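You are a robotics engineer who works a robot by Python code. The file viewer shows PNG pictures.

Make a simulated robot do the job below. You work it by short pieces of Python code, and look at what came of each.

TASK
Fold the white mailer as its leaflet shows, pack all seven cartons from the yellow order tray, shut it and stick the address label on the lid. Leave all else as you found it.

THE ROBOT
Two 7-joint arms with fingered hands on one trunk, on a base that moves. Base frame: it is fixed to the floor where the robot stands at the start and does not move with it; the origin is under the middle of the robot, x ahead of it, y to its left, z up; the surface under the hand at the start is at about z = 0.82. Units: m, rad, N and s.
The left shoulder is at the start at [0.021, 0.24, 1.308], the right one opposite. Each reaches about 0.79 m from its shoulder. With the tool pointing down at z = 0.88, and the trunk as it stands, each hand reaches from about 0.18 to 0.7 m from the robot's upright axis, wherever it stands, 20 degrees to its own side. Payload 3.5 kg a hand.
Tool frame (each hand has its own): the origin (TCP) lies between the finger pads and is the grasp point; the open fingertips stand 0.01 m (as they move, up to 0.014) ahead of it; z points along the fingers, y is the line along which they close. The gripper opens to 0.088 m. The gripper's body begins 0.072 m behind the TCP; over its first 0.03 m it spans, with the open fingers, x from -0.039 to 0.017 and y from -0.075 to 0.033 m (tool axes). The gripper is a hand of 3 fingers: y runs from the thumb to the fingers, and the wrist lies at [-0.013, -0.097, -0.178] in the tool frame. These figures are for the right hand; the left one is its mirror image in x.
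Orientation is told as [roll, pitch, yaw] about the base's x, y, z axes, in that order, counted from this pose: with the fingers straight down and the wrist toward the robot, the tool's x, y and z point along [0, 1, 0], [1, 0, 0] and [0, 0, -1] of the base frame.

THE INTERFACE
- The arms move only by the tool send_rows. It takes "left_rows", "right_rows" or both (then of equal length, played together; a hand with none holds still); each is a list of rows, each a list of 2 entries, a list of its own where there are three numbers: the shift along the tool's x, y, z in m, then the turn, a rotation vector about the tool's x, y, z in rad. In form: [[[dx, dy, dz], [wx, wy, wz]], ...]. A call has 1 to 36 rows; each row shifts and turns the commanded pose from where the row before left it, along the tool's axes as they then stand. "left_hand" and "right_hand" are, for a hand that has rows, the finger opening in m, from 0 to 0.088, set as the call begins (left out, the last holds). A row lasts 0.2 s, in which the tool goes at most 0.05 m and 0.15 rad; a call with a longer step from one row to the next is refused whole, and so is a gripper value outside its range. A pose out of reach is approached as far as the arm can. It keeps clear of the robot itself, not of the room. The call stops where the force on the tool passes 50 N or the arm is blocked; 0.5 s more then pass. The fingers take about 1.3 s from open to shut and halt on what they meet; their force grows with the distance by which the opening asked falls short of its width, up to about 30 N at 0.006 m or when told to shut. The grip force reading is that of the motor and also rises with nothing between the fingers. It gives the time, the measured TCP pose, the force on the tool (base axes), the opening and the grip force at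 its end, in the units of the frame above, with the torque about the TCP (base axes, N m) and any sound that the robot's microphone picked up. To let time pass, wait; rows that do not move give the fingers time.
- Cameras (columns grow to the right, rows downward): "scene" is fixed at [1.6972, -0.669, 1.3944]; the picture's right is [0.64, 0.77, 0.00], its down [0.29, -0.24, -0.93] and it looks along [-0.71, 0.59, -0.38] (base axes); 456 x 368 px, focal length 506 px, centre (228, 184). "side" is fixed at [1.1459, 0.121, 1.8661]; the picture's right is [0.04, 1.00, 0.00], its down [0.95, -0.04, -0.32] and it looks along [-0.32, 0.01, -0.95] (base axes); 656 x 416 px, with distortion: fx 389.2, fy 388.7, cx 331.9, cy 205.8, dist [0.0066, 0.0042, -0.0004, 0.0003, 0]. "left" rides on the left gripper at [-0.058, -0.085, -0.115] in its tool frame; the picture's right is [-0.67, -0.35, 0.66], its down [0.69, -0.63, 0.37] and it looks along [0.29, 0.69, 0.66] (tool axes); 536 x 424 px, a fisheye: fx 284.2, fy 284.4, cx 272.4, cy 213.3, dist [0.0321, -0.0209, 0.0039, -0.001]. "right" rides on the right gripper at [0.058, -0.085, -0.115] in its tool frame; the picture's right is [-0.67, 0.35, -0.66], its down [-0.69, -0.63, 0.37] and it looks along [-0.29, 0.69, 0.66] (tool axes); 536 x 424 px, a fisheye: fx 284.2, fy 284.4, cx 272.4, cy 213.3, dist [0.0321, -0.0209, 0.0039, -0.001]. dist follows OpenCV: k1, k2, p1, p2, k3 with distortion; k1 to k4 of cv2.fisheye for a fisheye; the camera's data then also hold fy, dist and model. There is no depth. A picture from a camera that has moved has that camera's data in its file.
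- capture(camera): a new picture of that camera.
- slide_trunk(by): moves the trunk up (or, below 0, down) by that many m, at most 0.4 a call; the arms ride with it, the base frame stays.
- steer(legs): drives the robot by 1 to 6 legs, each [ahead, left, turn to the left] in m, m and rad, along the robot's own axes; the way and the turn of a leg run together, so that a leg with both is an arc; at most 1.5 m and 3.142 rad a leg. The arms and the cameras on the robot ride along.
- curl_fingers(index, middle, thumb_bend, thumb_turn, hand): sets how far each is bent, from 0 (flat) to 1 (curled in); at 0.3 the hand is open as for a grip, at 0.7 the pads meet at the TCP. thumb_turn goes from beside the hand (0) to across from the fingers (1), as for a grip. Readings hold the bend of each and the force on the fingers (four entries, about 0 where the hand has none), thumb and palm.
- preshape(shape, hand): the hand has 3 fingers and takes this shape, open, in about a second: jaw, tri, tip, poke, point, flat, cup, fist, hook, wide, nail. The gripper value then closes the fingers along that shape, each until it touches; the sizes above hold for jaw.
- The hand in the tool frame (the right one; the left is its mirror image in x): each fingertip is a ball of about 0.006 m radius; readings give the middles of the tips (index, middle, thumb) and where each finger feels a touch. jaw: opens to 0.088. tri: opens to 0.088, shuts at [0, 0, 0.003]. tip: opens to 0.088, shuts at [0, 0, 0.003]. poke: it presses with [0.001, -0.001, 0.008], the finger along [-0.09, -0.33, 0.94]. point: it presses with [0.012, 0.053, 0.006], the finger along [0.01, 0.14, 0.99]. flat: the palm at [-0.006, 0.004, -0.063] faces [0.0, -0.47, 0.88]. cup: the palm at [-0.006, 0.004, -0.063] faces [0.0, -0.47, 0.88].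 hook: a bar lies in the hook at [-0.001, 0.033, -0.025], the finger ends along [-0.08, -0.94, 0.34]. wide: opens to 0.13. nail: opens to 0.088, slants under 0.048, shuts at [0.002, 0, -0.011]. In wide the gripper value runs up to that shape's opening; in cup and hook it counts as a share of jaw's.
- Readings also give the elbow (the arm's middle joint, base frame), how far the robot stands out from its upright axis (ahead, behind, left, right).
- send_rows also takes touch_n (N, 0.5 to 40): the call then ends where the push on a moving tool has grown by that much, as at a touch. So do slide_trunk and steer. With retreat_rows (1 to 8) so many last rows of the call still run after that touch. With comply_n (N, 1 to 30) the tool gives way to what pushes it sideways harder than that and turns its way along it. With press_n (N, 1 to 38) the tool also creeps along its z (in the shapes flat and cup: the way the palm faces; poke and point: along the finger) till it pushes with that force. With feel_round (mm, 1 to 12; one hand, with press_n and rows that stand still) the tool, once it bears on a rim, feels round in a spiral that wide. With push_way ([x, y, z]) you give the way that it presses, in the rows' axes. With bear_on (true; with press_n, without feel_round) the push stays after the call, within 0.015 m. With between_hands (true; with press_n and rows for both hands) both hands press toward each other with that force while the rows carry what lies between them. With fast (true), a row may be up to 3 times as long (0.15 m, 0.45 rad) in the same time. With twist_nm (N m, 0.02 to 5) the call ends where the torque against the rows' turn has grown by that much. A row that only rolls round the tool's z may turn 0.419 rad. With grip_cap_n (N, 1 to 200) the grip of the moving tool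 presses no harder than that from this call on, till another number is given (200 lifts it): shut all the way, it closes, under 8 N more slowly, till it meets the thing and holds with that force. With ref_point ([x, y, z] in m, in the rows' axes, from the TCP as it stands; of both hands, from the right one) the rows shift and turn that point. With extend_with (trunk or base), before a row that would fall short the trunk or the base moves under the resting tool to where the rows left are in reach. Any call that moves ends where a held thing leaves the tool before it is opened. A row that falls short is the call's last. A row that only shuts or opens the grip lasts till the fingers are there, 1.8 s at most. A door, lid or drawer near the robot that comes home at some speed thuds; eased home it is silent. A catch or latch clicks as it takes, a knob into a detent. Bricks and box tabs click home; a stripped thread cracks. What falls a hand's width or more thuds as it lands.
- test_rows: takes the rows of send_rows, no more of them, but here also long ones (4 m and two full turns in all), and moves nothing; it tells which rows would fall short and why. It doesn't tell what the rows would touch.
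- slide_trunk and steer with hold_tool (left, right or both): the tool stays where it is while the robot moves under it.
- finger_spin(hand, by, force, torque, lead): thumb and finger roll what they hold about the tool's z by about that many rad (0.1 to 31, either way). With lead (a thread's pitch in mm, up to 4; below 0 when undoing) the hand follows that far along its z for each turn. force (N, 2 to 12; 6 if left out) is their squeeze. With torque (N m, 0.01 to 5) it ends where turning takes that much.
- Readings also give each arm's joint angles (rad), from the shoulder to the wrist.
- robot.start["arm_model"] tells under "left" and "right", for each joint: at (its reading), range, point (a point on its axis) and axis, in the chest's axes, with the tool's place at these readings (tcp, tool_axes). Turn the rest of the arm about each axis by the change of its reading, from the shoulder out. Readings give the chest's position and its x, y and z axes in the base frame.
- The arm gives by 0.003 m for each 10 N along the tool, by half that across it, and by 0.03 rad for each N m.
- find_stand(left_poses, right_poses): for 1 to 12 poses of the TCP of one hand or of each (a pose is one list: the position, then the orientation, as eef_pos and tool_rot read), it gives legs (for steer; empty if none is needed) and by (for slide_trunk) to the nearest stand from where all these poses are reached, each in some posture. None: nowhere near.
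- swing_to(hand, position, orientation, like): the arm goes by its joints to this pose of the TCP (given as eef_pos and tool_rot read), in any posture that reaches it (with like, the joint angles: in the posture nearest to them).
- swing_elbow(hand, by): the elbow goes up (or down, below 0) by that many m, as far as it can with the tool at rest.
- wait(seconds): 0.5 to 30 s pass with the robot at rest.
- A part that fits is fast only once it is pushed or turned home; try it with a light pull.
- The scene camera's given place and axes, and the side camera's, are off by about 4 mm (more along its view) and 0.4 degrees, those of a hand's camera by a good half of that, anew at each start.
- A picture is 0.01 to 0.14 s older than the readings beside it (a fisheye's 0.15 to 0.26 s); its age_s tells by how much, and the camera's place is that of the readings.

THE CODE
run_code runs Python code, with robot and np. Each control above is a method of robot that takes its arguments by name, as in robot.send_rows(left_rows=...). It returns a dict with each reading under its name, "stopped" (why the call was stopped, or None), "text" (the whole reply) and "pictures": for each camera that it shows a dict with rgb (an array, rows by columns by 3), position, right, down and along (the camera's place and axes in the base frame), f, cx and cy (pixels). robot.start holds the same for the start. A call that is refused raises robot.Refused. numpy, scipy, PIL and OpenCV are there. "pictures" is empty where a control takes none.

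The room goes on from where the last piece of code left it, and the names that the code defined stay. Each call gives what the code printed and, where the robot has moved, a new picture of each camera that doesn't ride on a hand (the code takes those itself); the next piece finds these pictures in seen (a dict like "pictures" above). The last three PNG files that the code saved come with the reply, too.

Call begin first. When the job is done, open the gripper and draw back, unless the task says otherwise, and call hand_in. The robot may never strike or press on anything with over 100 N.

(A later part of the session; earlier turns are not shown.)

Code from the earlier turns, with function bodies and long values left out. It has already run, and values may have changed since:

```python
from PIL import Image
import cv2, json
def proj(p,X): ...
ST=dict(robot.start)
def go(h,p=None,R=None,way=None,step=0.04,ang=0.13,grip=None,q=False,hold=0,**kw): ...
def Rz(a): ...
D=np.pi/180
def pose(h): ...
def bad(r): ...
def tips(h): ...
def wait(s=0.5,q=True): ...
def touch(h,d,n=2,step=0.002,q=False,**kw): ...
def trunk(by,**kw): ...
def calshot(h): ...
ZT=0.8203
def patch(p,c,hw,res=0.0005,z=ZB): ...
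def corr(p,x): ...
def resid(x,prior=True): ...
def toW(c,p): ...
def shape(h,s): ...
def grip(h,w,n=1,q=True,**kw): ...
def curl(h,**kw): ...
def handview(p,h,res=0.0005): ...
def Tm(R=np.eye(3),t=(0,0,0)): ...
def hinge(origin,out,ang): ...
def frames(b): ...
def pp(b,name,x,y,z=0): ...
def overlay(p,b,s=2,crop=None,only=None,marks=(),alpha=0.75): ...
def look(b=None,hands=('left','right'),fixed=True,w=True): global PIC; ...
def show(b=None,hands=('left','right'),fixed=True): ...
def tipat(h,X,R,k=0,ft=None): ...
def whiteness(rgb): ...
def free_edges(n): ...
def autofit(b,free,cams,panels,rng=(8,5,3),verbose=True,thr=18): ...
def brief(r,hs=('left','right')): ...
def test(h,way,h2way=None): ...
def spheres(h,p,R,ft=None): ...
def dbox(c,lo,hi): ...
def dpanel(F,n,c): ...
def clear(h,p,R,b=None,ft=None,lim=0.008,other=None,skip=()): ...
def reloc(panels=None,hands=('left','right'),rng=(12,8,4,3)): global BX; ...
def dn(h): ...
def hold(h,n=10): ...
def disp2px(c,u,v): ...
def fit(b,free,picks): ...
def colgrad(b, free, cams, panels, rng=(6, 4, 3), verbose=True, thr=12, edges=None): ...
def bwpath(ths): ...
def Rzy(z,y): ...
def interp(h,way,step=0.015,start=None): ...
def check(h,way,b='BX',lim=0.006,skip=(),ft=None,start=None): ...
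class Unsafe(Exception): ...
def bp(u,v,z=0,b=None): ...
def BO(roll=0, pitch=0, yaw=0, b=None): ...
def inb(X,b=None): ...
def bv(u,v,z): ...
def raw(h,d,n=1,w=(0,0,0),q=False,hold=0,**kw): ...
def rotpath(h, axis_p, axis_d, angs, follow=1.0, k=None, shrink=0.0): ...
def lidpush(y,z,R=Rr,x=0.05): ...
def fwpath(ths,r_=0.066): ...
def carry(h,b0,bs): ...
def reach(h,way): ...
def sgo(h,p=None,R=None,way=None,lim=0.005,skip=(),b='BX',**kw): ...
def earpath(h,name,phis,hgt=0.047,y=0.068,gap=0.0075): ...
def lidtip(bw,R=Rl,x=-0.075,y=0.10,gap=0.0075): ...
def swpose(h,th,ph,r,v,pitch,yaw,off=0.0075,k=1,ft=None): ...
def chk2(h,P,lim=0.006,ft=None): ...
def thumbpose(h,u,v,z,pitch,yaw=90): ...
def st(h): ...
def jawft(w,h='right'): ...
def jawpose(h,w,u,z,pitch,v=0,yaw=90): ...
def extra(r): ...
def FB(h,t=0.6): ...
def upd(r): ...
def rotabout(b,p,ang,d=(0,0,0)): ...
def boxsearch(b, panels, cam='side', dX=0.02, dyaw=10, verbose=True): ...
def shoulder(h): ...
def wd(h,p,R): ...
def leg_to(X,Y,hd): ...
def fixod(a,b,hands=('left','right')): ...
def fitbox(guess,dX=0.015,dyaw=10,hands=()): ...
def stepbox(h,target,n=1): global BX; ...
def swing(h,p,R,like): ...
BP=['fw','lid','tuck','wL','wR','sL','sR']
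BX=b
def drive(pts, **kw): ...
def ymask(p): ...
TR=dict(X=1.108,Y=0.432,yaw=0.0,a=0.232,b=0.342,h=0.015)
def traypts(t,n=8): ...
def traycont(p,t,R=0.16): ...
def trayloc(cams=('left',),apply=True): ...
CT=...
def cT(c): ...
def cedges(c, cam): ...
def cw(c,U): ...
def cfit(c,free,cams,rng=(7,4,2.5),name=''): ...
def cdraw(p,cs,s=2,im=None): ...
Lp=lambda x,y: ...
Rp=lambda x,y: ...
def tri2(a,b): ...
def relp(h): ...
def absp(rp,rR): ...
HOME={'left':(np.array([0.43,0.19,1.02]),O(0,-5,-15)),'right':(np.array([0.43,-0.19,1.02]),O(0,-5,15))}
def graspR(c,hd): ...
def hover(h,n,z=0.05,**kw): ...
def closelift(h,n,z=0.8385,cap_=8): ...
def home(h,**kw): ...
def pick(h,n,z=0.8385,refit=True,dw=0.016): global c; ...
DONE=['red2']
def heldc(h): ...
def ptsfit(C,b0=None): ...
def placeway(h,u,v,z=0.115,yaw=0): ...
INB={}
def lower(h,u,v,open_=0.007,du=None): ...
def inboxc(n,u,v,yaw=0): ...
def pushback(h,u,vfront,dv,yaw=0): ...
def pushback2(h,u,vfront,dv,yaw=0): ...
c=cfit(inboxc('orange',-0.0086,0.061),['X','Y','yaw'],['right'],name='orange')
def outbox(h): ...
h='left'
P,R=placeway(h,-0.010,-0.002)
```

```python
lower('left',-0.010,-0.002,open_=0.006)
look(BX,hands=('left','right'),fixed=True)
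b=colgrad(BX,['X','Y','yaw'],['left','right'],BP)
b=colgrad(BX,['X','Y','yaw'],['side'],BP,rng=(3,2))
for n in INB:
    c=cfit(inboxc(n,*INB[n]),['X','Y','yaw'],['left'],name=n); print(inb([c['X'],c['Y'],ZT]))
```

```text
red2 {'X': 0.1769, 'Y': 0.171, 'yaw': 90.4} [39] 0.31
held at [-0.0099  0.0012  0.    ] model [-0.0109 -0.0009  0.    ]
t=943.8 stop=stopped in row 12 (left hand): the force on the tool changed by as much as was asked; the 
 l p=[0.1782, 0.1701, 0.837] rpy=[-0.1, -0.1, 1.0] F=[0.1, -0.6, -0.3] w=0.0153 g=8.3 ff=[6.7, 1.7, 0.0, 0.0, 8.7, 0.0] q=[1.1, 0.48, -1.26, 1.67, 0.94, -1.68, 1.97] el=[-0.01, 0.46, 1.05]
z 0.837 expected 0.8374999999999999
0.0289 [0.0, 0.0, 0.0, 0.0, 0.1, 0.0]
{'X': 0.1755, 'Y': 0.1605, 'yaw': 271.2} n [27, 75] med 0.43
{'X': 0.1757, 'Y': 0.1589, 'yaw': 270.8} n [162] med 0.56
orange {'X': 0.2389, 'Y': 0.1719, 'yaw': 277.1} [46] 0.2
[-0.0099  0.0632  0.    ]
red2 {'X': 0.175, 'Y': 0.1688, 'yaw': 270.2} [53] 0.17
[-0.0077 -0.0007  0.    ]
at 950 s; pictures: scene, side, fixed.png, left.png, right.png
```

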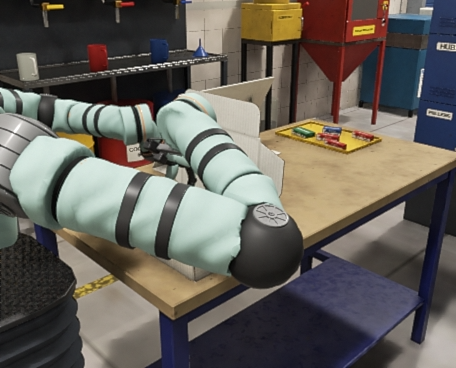

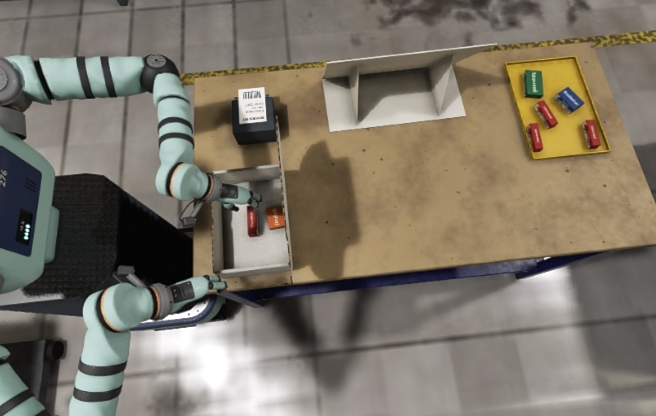

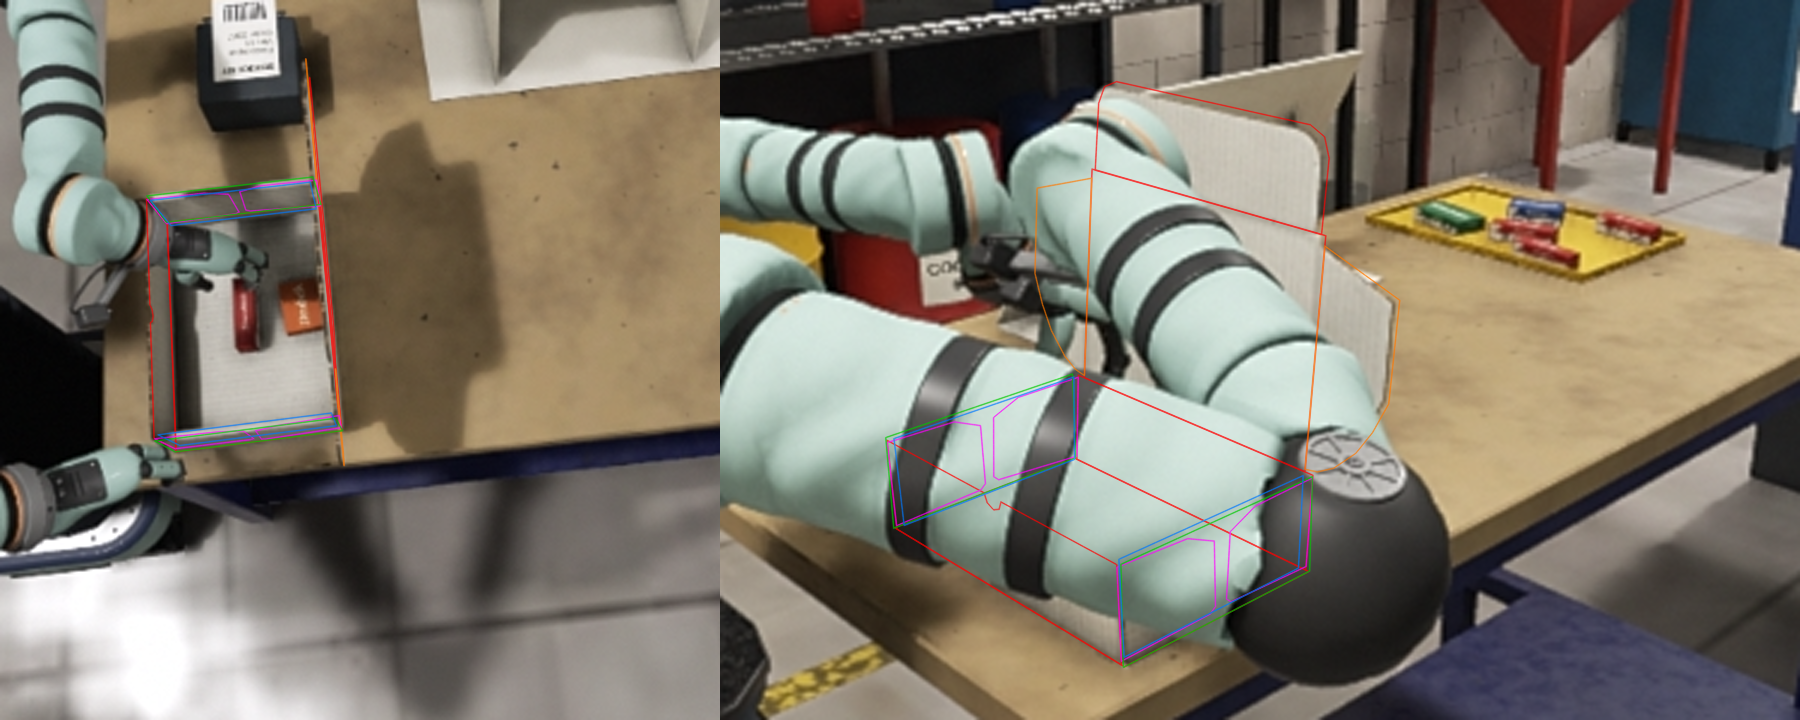

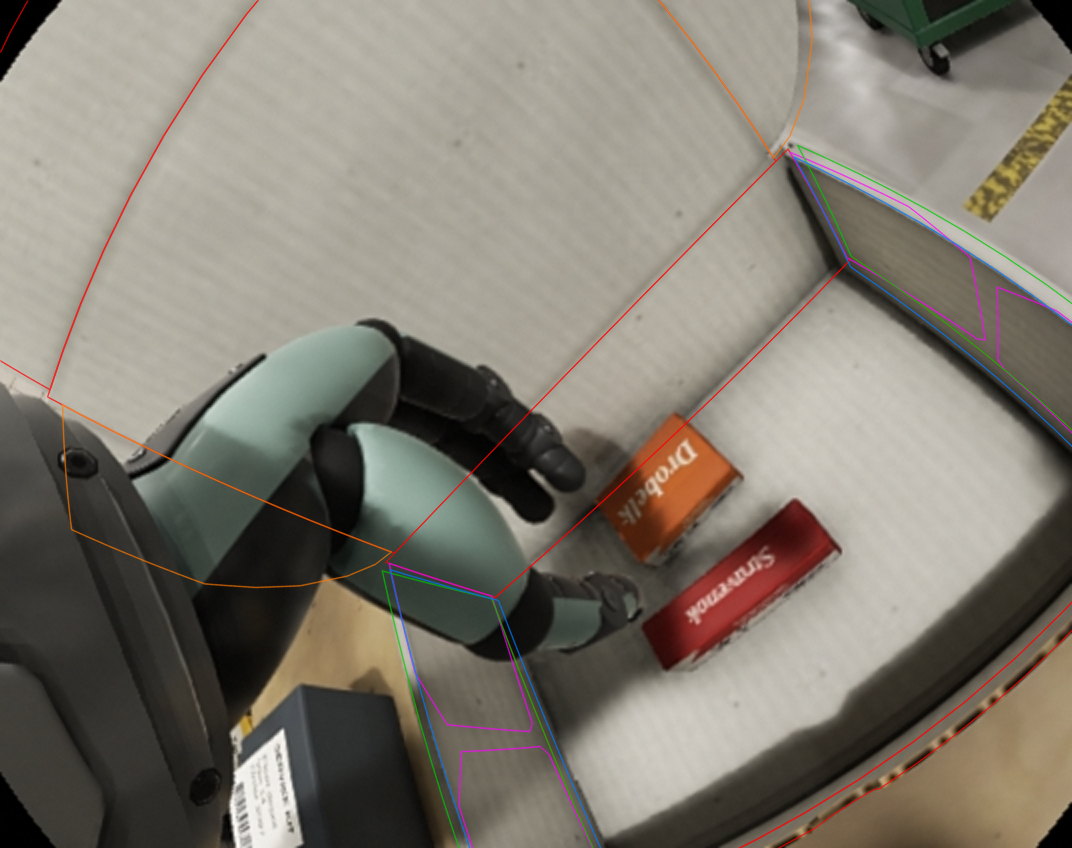

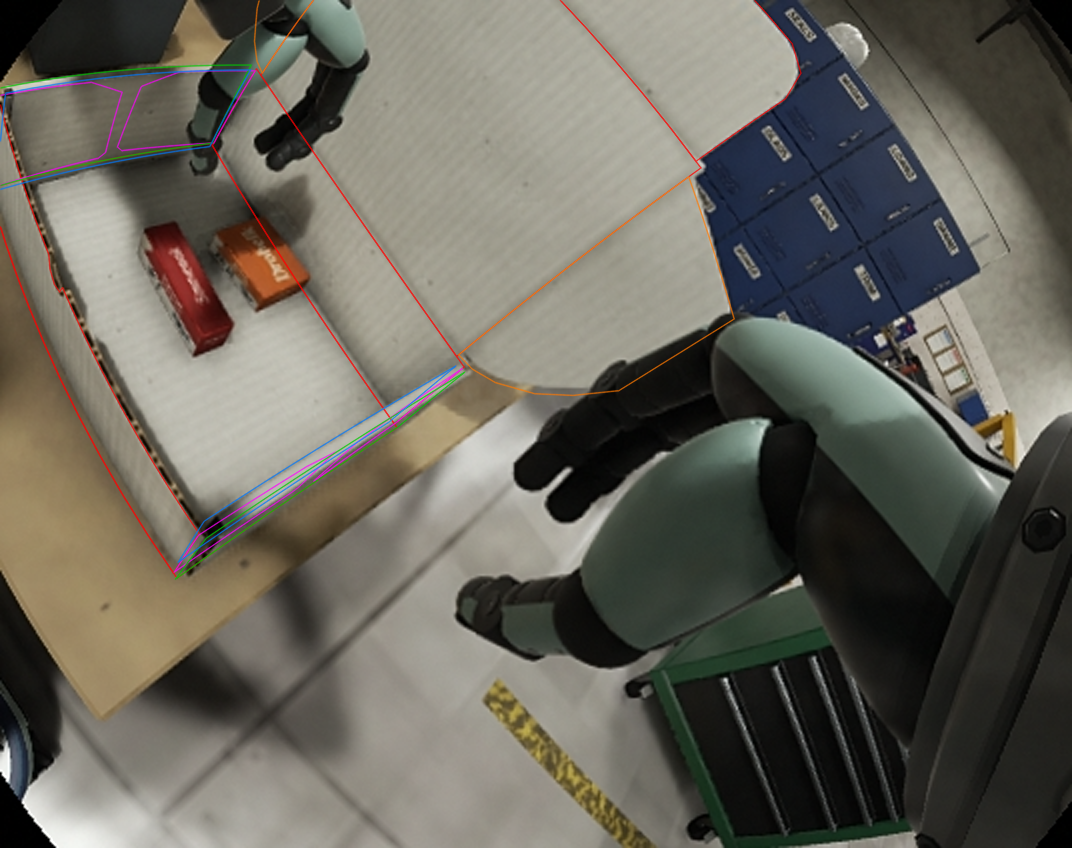

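```python
INB['red2']=(-0.008,-0.001)
outbox('left')
print(ST['stands out'])
drive([(-0.50,0.15,0),(-0.50,1.25,0),(1.62,1.25,-110)])
look(None,hands=('left','right'),fixed=False)
try: trayloc(('left',),apply=False)
except Exception as e: print(e)
```

```text
[0.485, 0.258, 0.559, 0.557]
t=954 base [-0.501  0.148] 0.3 None []
t=960 base [-0.506  1.266] -0.1 None []
t=976 base [1.627 1.253] -108.4 None []
tray seen 1134 410 250 349 2.1
at 976 s; pictures: scene, side, left.png, right.png
```

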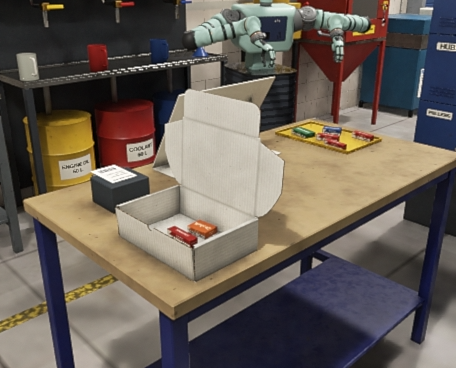

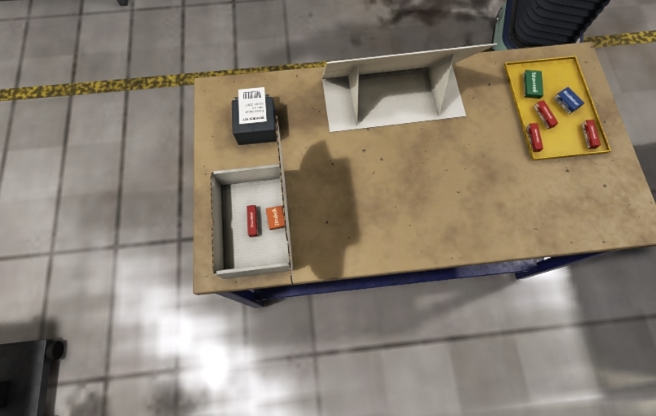

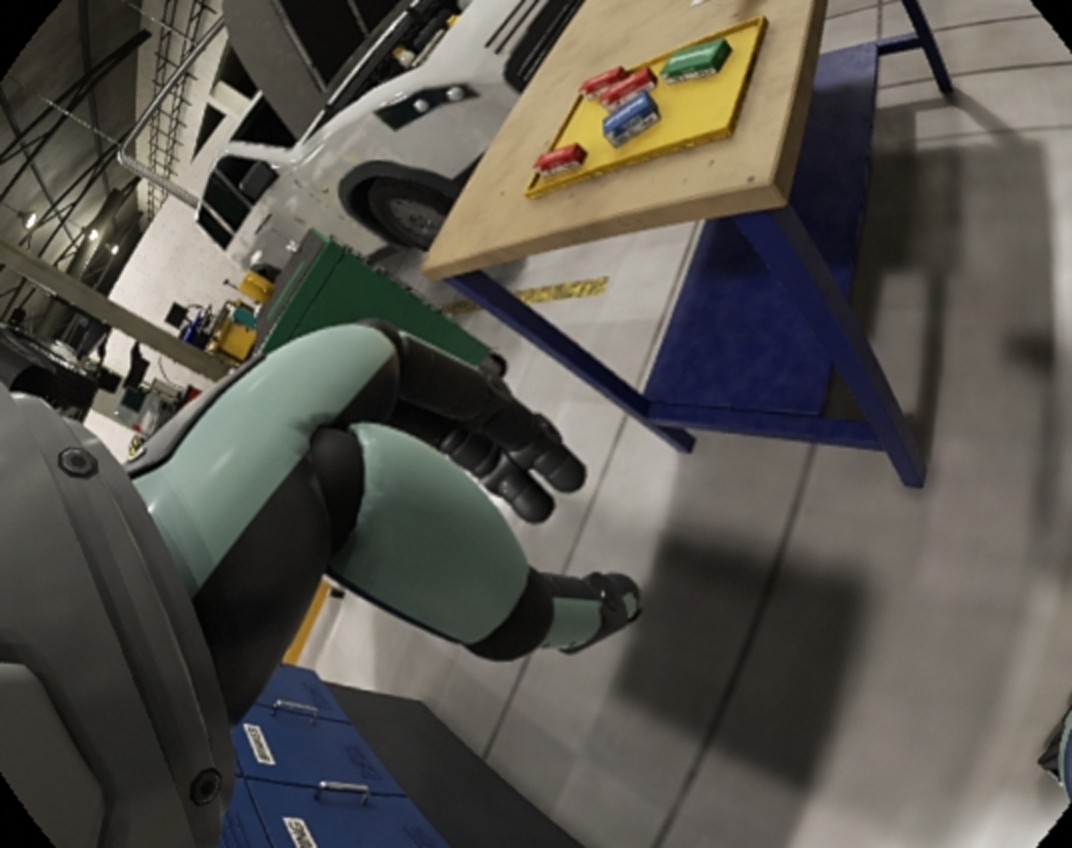

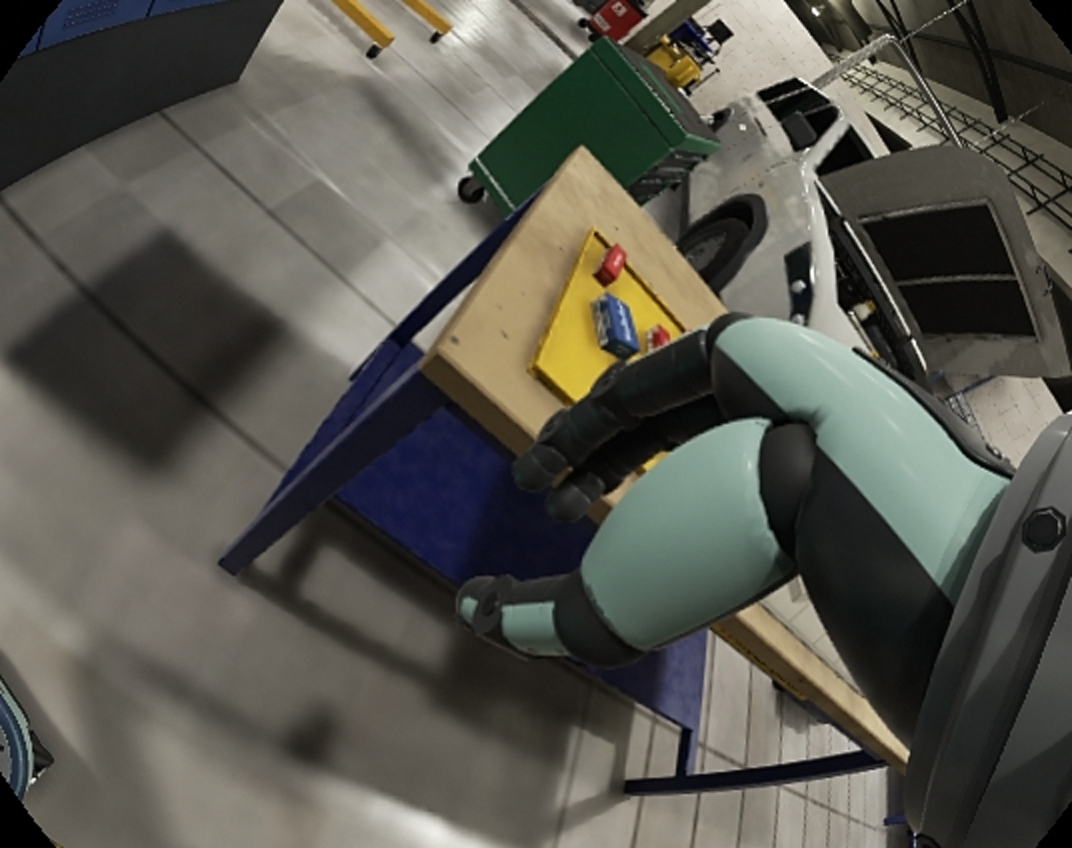

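```python
trayloc(('left',))
drive([(1.72,1.2,180),(1.72,0.47,180)])
look(None,hands=('left','right'),fixed=False)
try: trayloc(('left','right'),apply=False)
except Exception as e: print(e)
```

```text
tray seen 1134 410 250 349 2.1
base [ 1.6363  1.2556 -1.9331]
t=980 base [1.721 1.197] -179.3 None []
t=985 base [1.718 0.459] -180.5 None []
tray seen 1121 417 247 351 -0.1
at 985 s; pictures: scene, side, left.png, right.png
```

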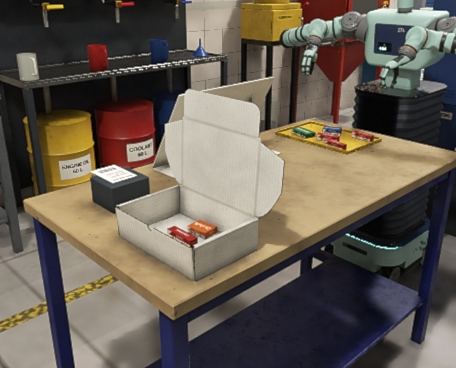

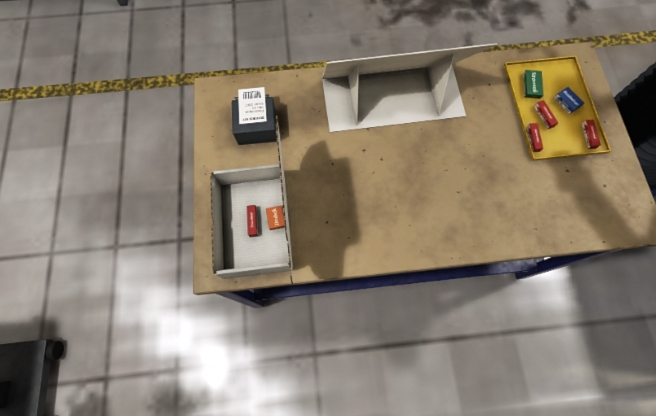

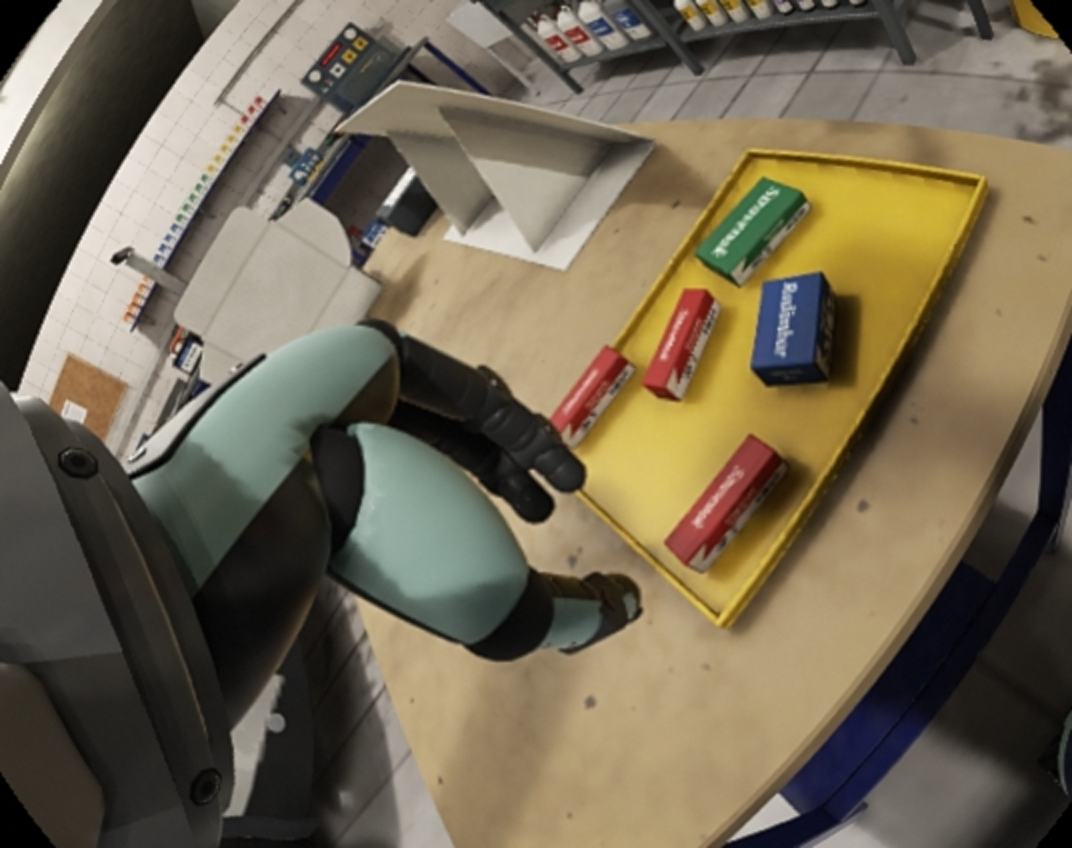

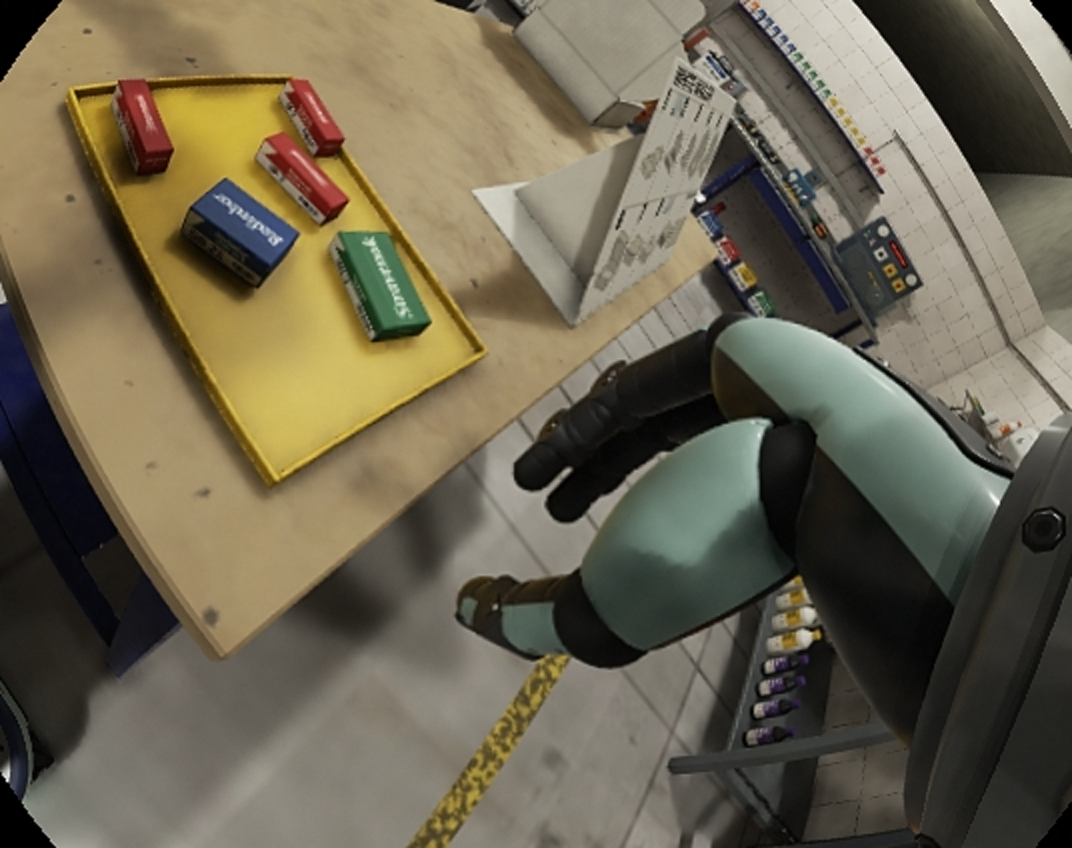

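```python
trayloc(('left','right'))
drive([(1.625,0.54,180)])
look(None,hands=('left','right'),fixed=False)
def ctloc(names,cams=('left','right')):
    # move the robot's frame so that the cartons fit
    d=[]
    for n in names:
        c=cfit(CT[n],['X','Y','yaw'],list(cams),name=n); d.append([c['X']-CT[n]['X'],c['Y']-CT[n]['Y'],c['yaw']-CT[n]['yaw']])
    d=np.array(d); print(np.round(d,4)); m=np.median(d,0)
    fixod(TR,dict(X=TR['X']+m[0],Y=TR['Y']+m[1],yaw=TR['yaw']))
    for h in cams: Image.fromarray(cdraw(PIC[h],[CT[k] for k in CT if k not in DONE],2)).save(h+'.png')
try: trayloc(('left','right'))
except Exception as e: print(e)
ctloc([k for k in CT if k not in DONE])
```

```text
tray seen 1121 417 247 351 -0.1
base [ 1.7049  0.4737 -3.154 ]
t=987 base [1.631 0.538] -179.7 None []
tray seen 1107 433 244 351 -0.4
base [ 1.6315  0.5404 -3.1356]
blue {'X': 1.1497, 'Y': 0.4396, 'yaw': 116.3} [41, 57] 0.36
green {'X': 1.0611, 'Y': 0.5142, 'yaw': 77.8} [66, 61] 0.68
red1 {'X': 1.1784, 'Y': 0.3219, 'yaw': 83.7} [54, 58] 0.58
red3 {'X': 1.0661, 'Y': 0.4025, 'yaw': 102.5} [62, 51] 0.49
red4 {'X': 1.0104, 'Y': 0.3304, 'yaw': 85.7} [60, 49] 0.72
[[ 8.0000e-04 -1.0000e-03  9.4800e-02]
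 [ 1.1000e-03  1.2000e-03  9.5200e-01]
 [ 9.0000e-04  2.1000e-03 -7.7610e-01]
 [ 4.0000e-04  2.2000e-03 -1.5578e+00]
 [-6.0000e-04  1.6000e-03  4.9630e-01]]
base [ 1.6307  0.5388 -3.1356]
at 988 s; pictures: scene, side, left.png, right.png
```

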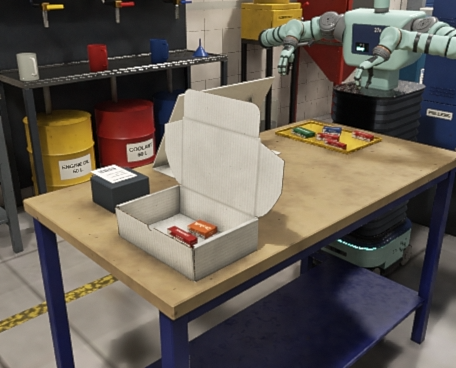

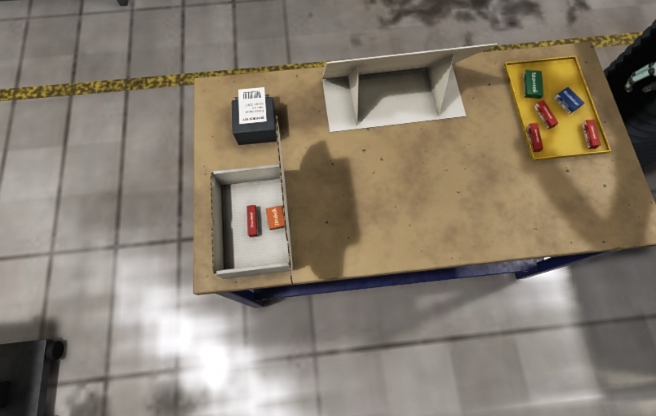

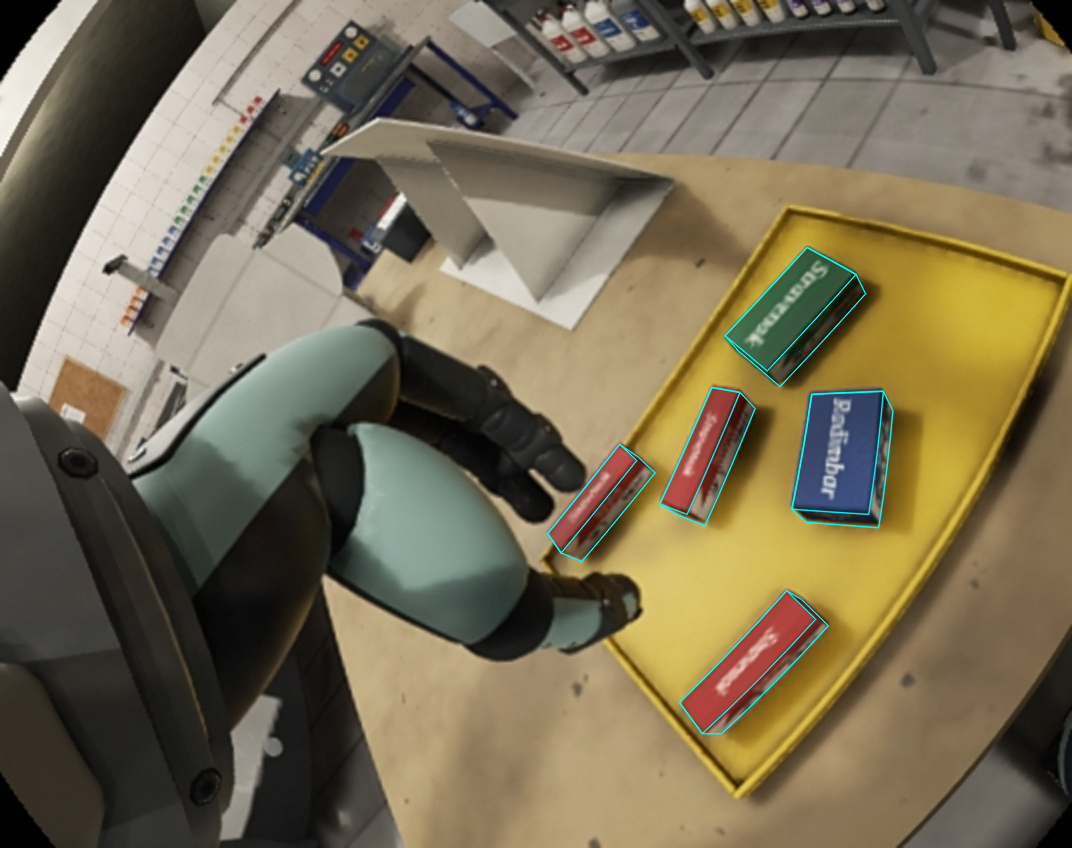

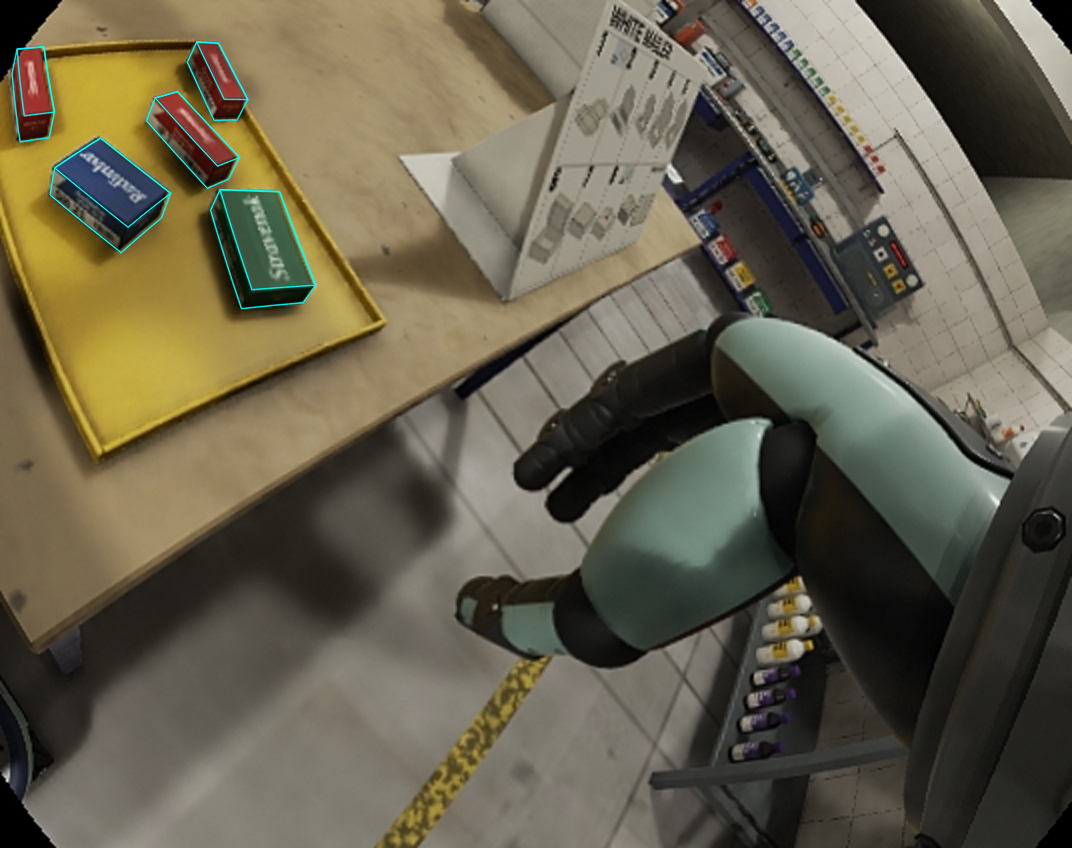

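```python
pick('left','green',z=0.8375)
home('left',b=None)
drive([(1.63,0.44,180)])
look(None,hands=('left','right'),fixed=False)
ctloc([k for k in CT if k not in DONE],('right',))
pick('right','blue',z=0.838)
home('right',b=None)
look(None,hands=('left','right'),fixed=False)
for h in ('left','right'): Image.fromarray(cdraw(PIC[h],[heldc(h)],2)).save(h+'.png')
print(ST['left_gripper_width'],ST['right_gripper_width'])
```

```text
green {'X': 1.0579, 'Y': 0.513, 'yaw': 77.6} [41] 0.17
green w 0.0446 [4.7, 2.7, 0.0, 0.0, 7.4, 0.1] [[-0.0049, 0.0275, 0.0028], [0.0089, 0.0283, 0.0027], [0.0001, -0.0306, 0.0028]] z 0.8378
lifted w 0.0444 [4.9, 2.7, 0.0, 0.0, 7.5, 0.1] F [-0.07, -0.03, -0.19] [-0.17, 0.21, -0.43]
t=1004 base [1.625 0.44 ] -179.9 None []
blue {'X': 1.1491, 'Y': 0.4386, 'yaw': 115.6} [63] 0.31
red1 {'X': 1.1783, 'Y': 0.3184, 'yaw': 84.5} [62] 0.44
red3 {'X': 1.0662, 'Y': 0.3995, 'yaw': 104.0} [49] 0.16
red4 {'X': 1.0106, 'Y': 0.3273, 'yaw': 85.4} [57] 0.14
[[ 2.000e-04 -2.000e-03 -5.827e-01]
 [ 7.000e-04 -1.300e-03  5.230e-02]
 [ 5.000e-04 -8.000e-04 -4.740e-02]
 [-4.000e-04 -1.500e-03  1.449e-01]]
base [ 1.6249  0.4416 -3.1396]
blue {'X': 1.1502, 'Y': 0.4436, 'yaw': 115.9} [55] 0.21
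blue w 0.0389 [4.8, 2.8, 0.1, 0.0, 7.6, 0.0] [[0.0049, 0.0235, 0.0033], [-0.009, 0.0243, 0.0027], [-0.0006, -0.0293, 0.0035]] z 0.838
lifted w 0.0386 [4.3, 3.4, 0.0, 0.1, 7.8, 0.0] F [0.66, -0.19, 0.11] [0.09, -0.17, -0.53]
0.0439 0.0386
at 1019 s; pictures: scene, side, left.png, right.png
```

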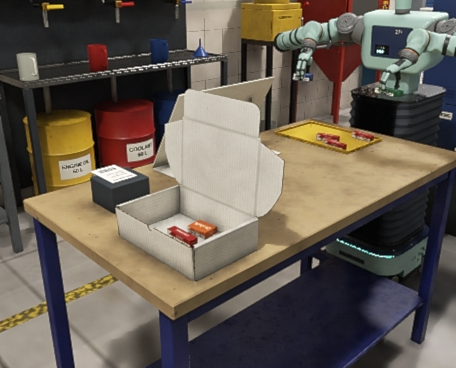

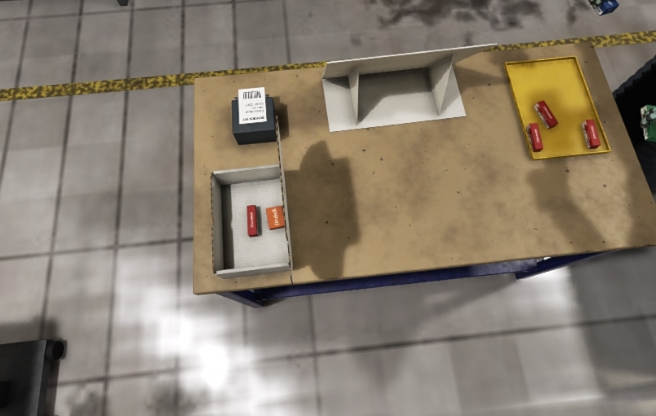

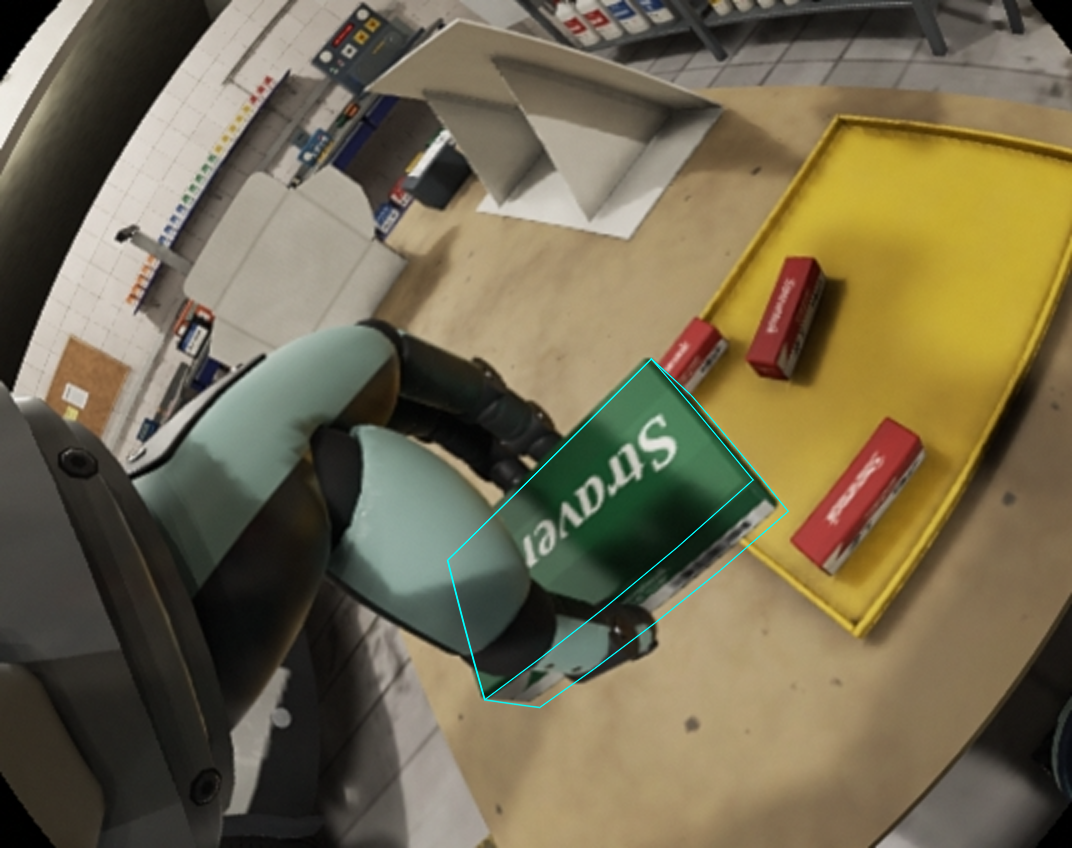

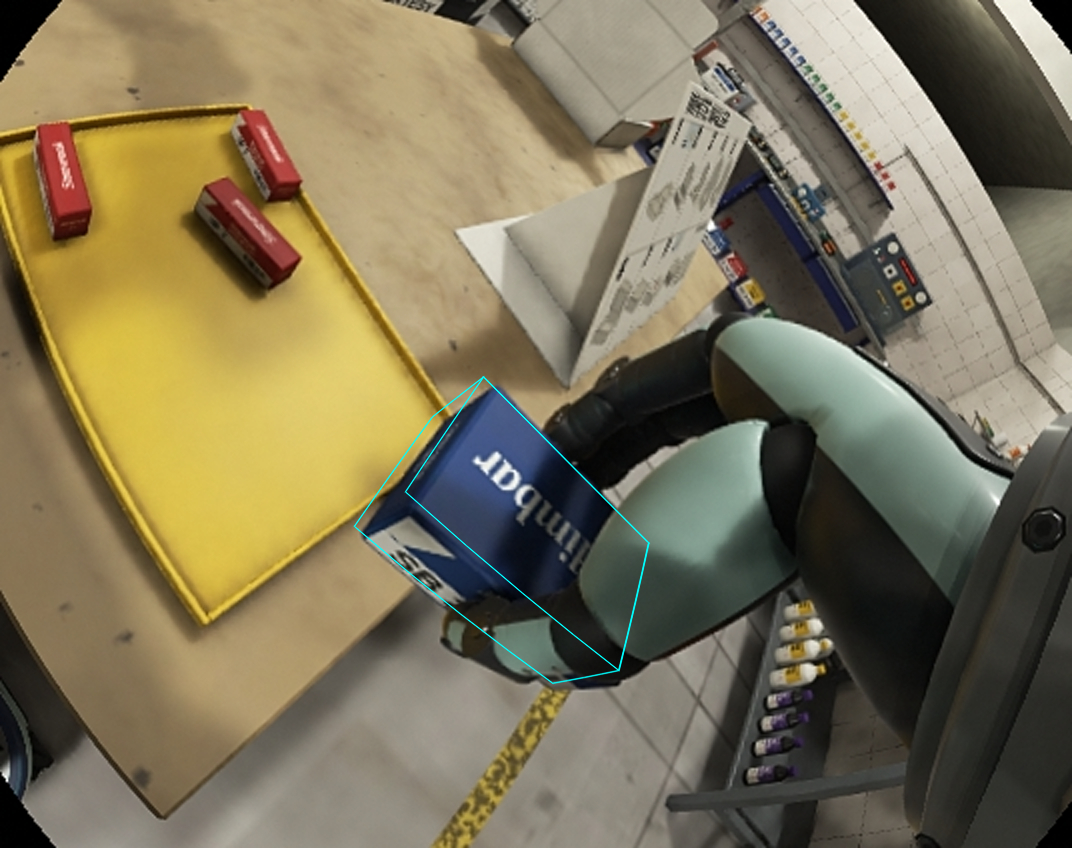

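```python
def boxfind(cams=('left','right'),dX=0.15,dyaw=9):
    F=frames(dict(BX,X=0,Y=0,yaw=0)); S=[];T=[]
    for n in ['fw','tuck','wL','wR']:
        for a,e in free_edges(n):
            L=np.linalg.norm(e-a); t=(e-a)/L; m=max(1,int(L/0.015))
            for f in (np.arange(m)+0.5)/m: S.append((F[n]@np.r_[a+f*(e-a),0,1])[:3]); T.append(F[n][:3,:2]@t)
    S=np.array(S);T=np.array(T); G={}
    def grads(s):
        for c in cams:
            I=cv2.GaussianBlur(PIC[c]['rgb'].astype(np.float32),(0,0),s)
            G[c]=(np.stack([cv2.Sobel(I[...,k],cv2.CV_32F,1,0) for k in range(3)],-1)*s,np.stack([cv2.Sobel(I[...,k],cv2.CV_32F,0,1) for k in range(3)],-1)*s)
    def score(x,y,yw):
        Q=Rz(yw*D); X=(S@Q.T)[None]+np.c_[x,y,0*x][:,None]; T1=T@Q.T; tot=0
        for c in cams:
            q=proj(PIC[c],X.reshape(-1,3)); t=proj(PIC[c],(X+T1*1e-3).reshape(-1,3))-q; t/=np.linalg.norm(t,axis=1)[:,None]+1e-9
            q=np.nan_to_num(q,nan=-1); qi=np.round(q).astype(int); ok=(qi[:,0]>=0)&(qi[:,0]<536)&(qi[:,1]>=0)&(qi[:,1]<424); qi[~ok]=0
            gx,gy=G[c]; a=np.linalg.norm(gx[qi[:,1],qi[:,0]]*t[:,1:2]-gy[qi[:,1],qi[:,0]]*t[:,0:1],axis=1); b=np.linalg.norm(gx[qi[:,1],qi[:,0]]*t[:,0:1]+gy[qi[:,1],qi[:,0]]*t[:,1:2],axis=1)
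            tot=tot+(np.clip(a-2*b,0,300)*ok).reshape(len(x),-1).mean(1)
        return tot
    best=(0,BX['X'],BX['Y'],BX['yaw'])
    for s,r,st_,ry,sy in [(3.5,dX,0.008,dyaw,1.5),(1.5,0.012,0.002,2.25,0.75)]:
        grads(s); g=np.arange(-r,r+1e-9,st_); x,y=[a.ravel() for a in np.meshgrid(best[1]+g,best[2]+g)]; y0=best[3]; best=(0,)
        for yw in y0+np.arange(-ry,ry+0.01,sy):
            sc=score(x,y,yw); k=sc.argmax()
            if sc[k]>best[0]: best=(sc[k],x[k],y[k],yw)
        print(np.round(best,3))
    b=colgrad(dict(BX,X=best[1],Y=best[2],yaw=best[3]),['X','Y','yaw'],list(cams),BP); show(b,cams,False); return b
drive([(1.72,0.44,180),(1.72,1.25,-90)]); drive([(1.72,1.25,0),(-0.55,1.25,0),(-0.55,0.17,0)])
look(BX,fixed=False); print(ST['left_gripper_width'],ST['right_gripper_width'])
b=boxfind()
```

```text
t=1021 base [1.721 0.442] -180.1 None []
t=1029 base [1.718 1.261] -92.3 None []
t=1033 base [1.723 1.247] -2.6 None []
t=1045 base [-0.548  1.274] -1.4 None []
t=1051 base [-0.556  0.152] -0.7 None []
0.0432 0.0383
[1.99088e+02 5.80000e-02 2.99000e-01 2.61860e+02]
[2.11702e+02 5.60000e-02 2.93000e-01 2.62610e+02]
{'X': 0.0538, 'Y': 0.2924, 'yaw': 263.4} n [104, 72] med 0.27
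at 1052 s; pictures: scene, side, left.png, right.png
```

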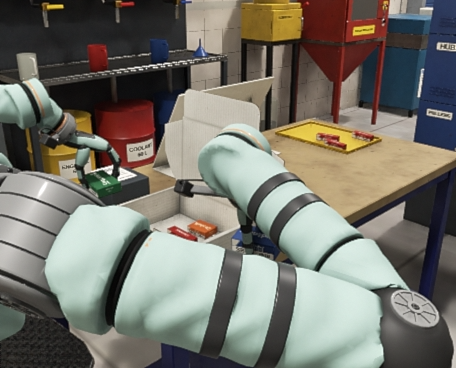

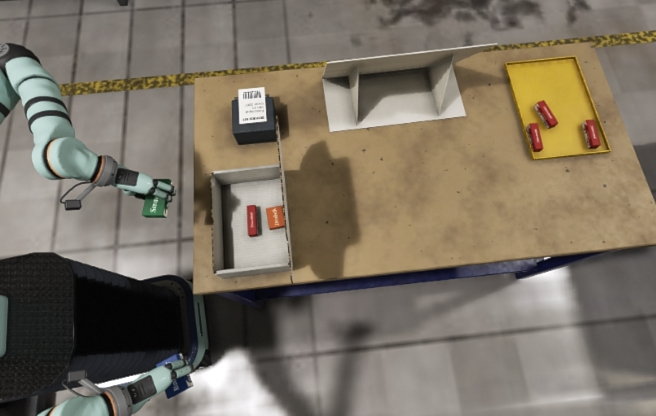

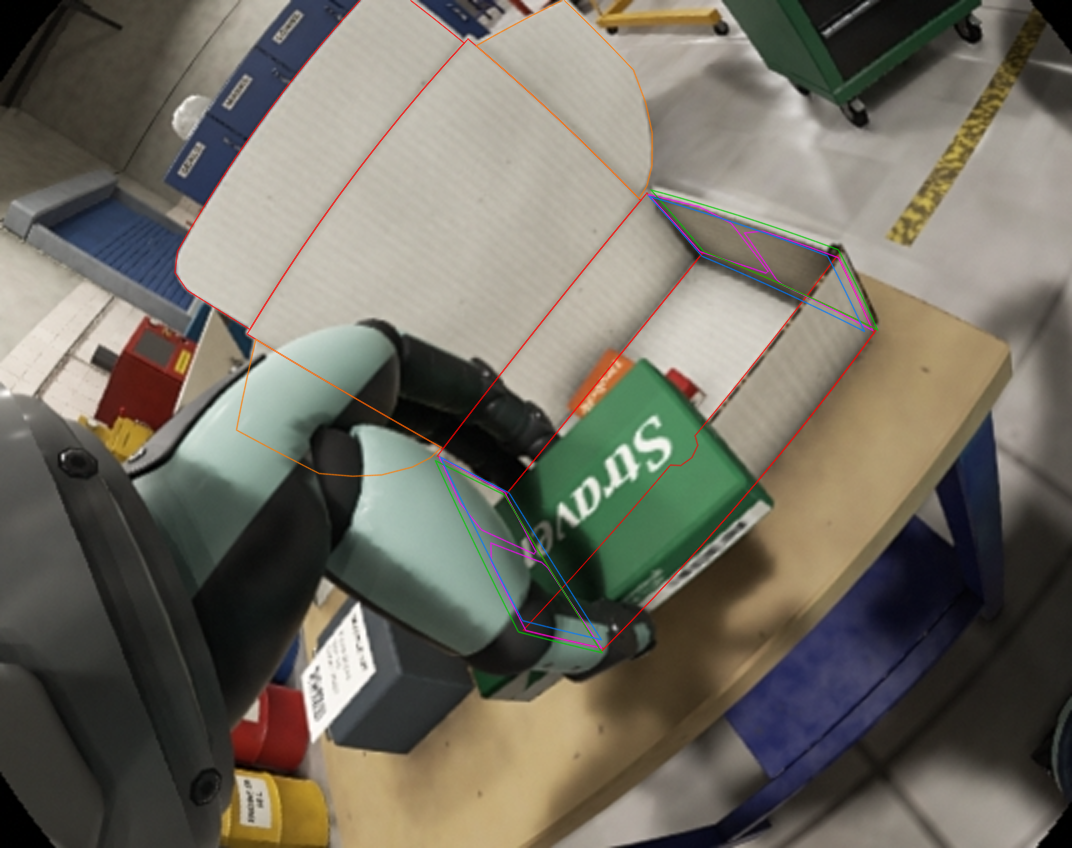

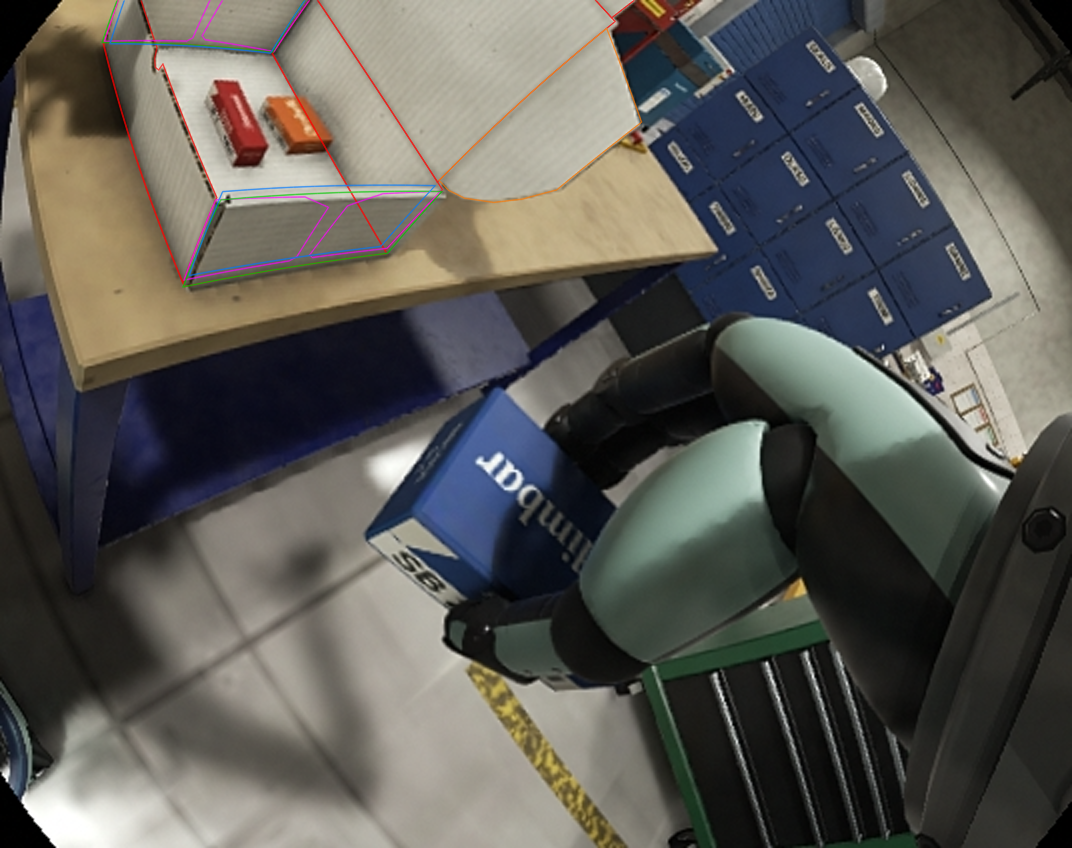

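```python
fixod(BX,b)
drive([(-0.42,0.09,0)]); drive([(-0.32,0.09,0)])
look(BX,fixed=False)
b=boxfind(dX=0.024,dyaw=3); fixod(BX,b); show(BX,('left','right'),False)
```

```text
base [-0.4101 -0.057   0.1184]
t=1054 base [-0.419  0.086] 0.1 None []
t=1055 base [-0.32   0.091] -0.4 None []
[1.95554e+02 1.84000e-01 1.61000e-01 2.70860e+02]
[1.85715e+02 1.80000e-01 1.61000e-01 2.70110e+02]
{'X': 0.1798, 'Y': 0.1626, 'yaw': 270.1} n [90, 77] med 0.77
base [-0.3234  0.0825  0.007 ]
at 1056 s; pictures: scene, side, left.png, right.png
```

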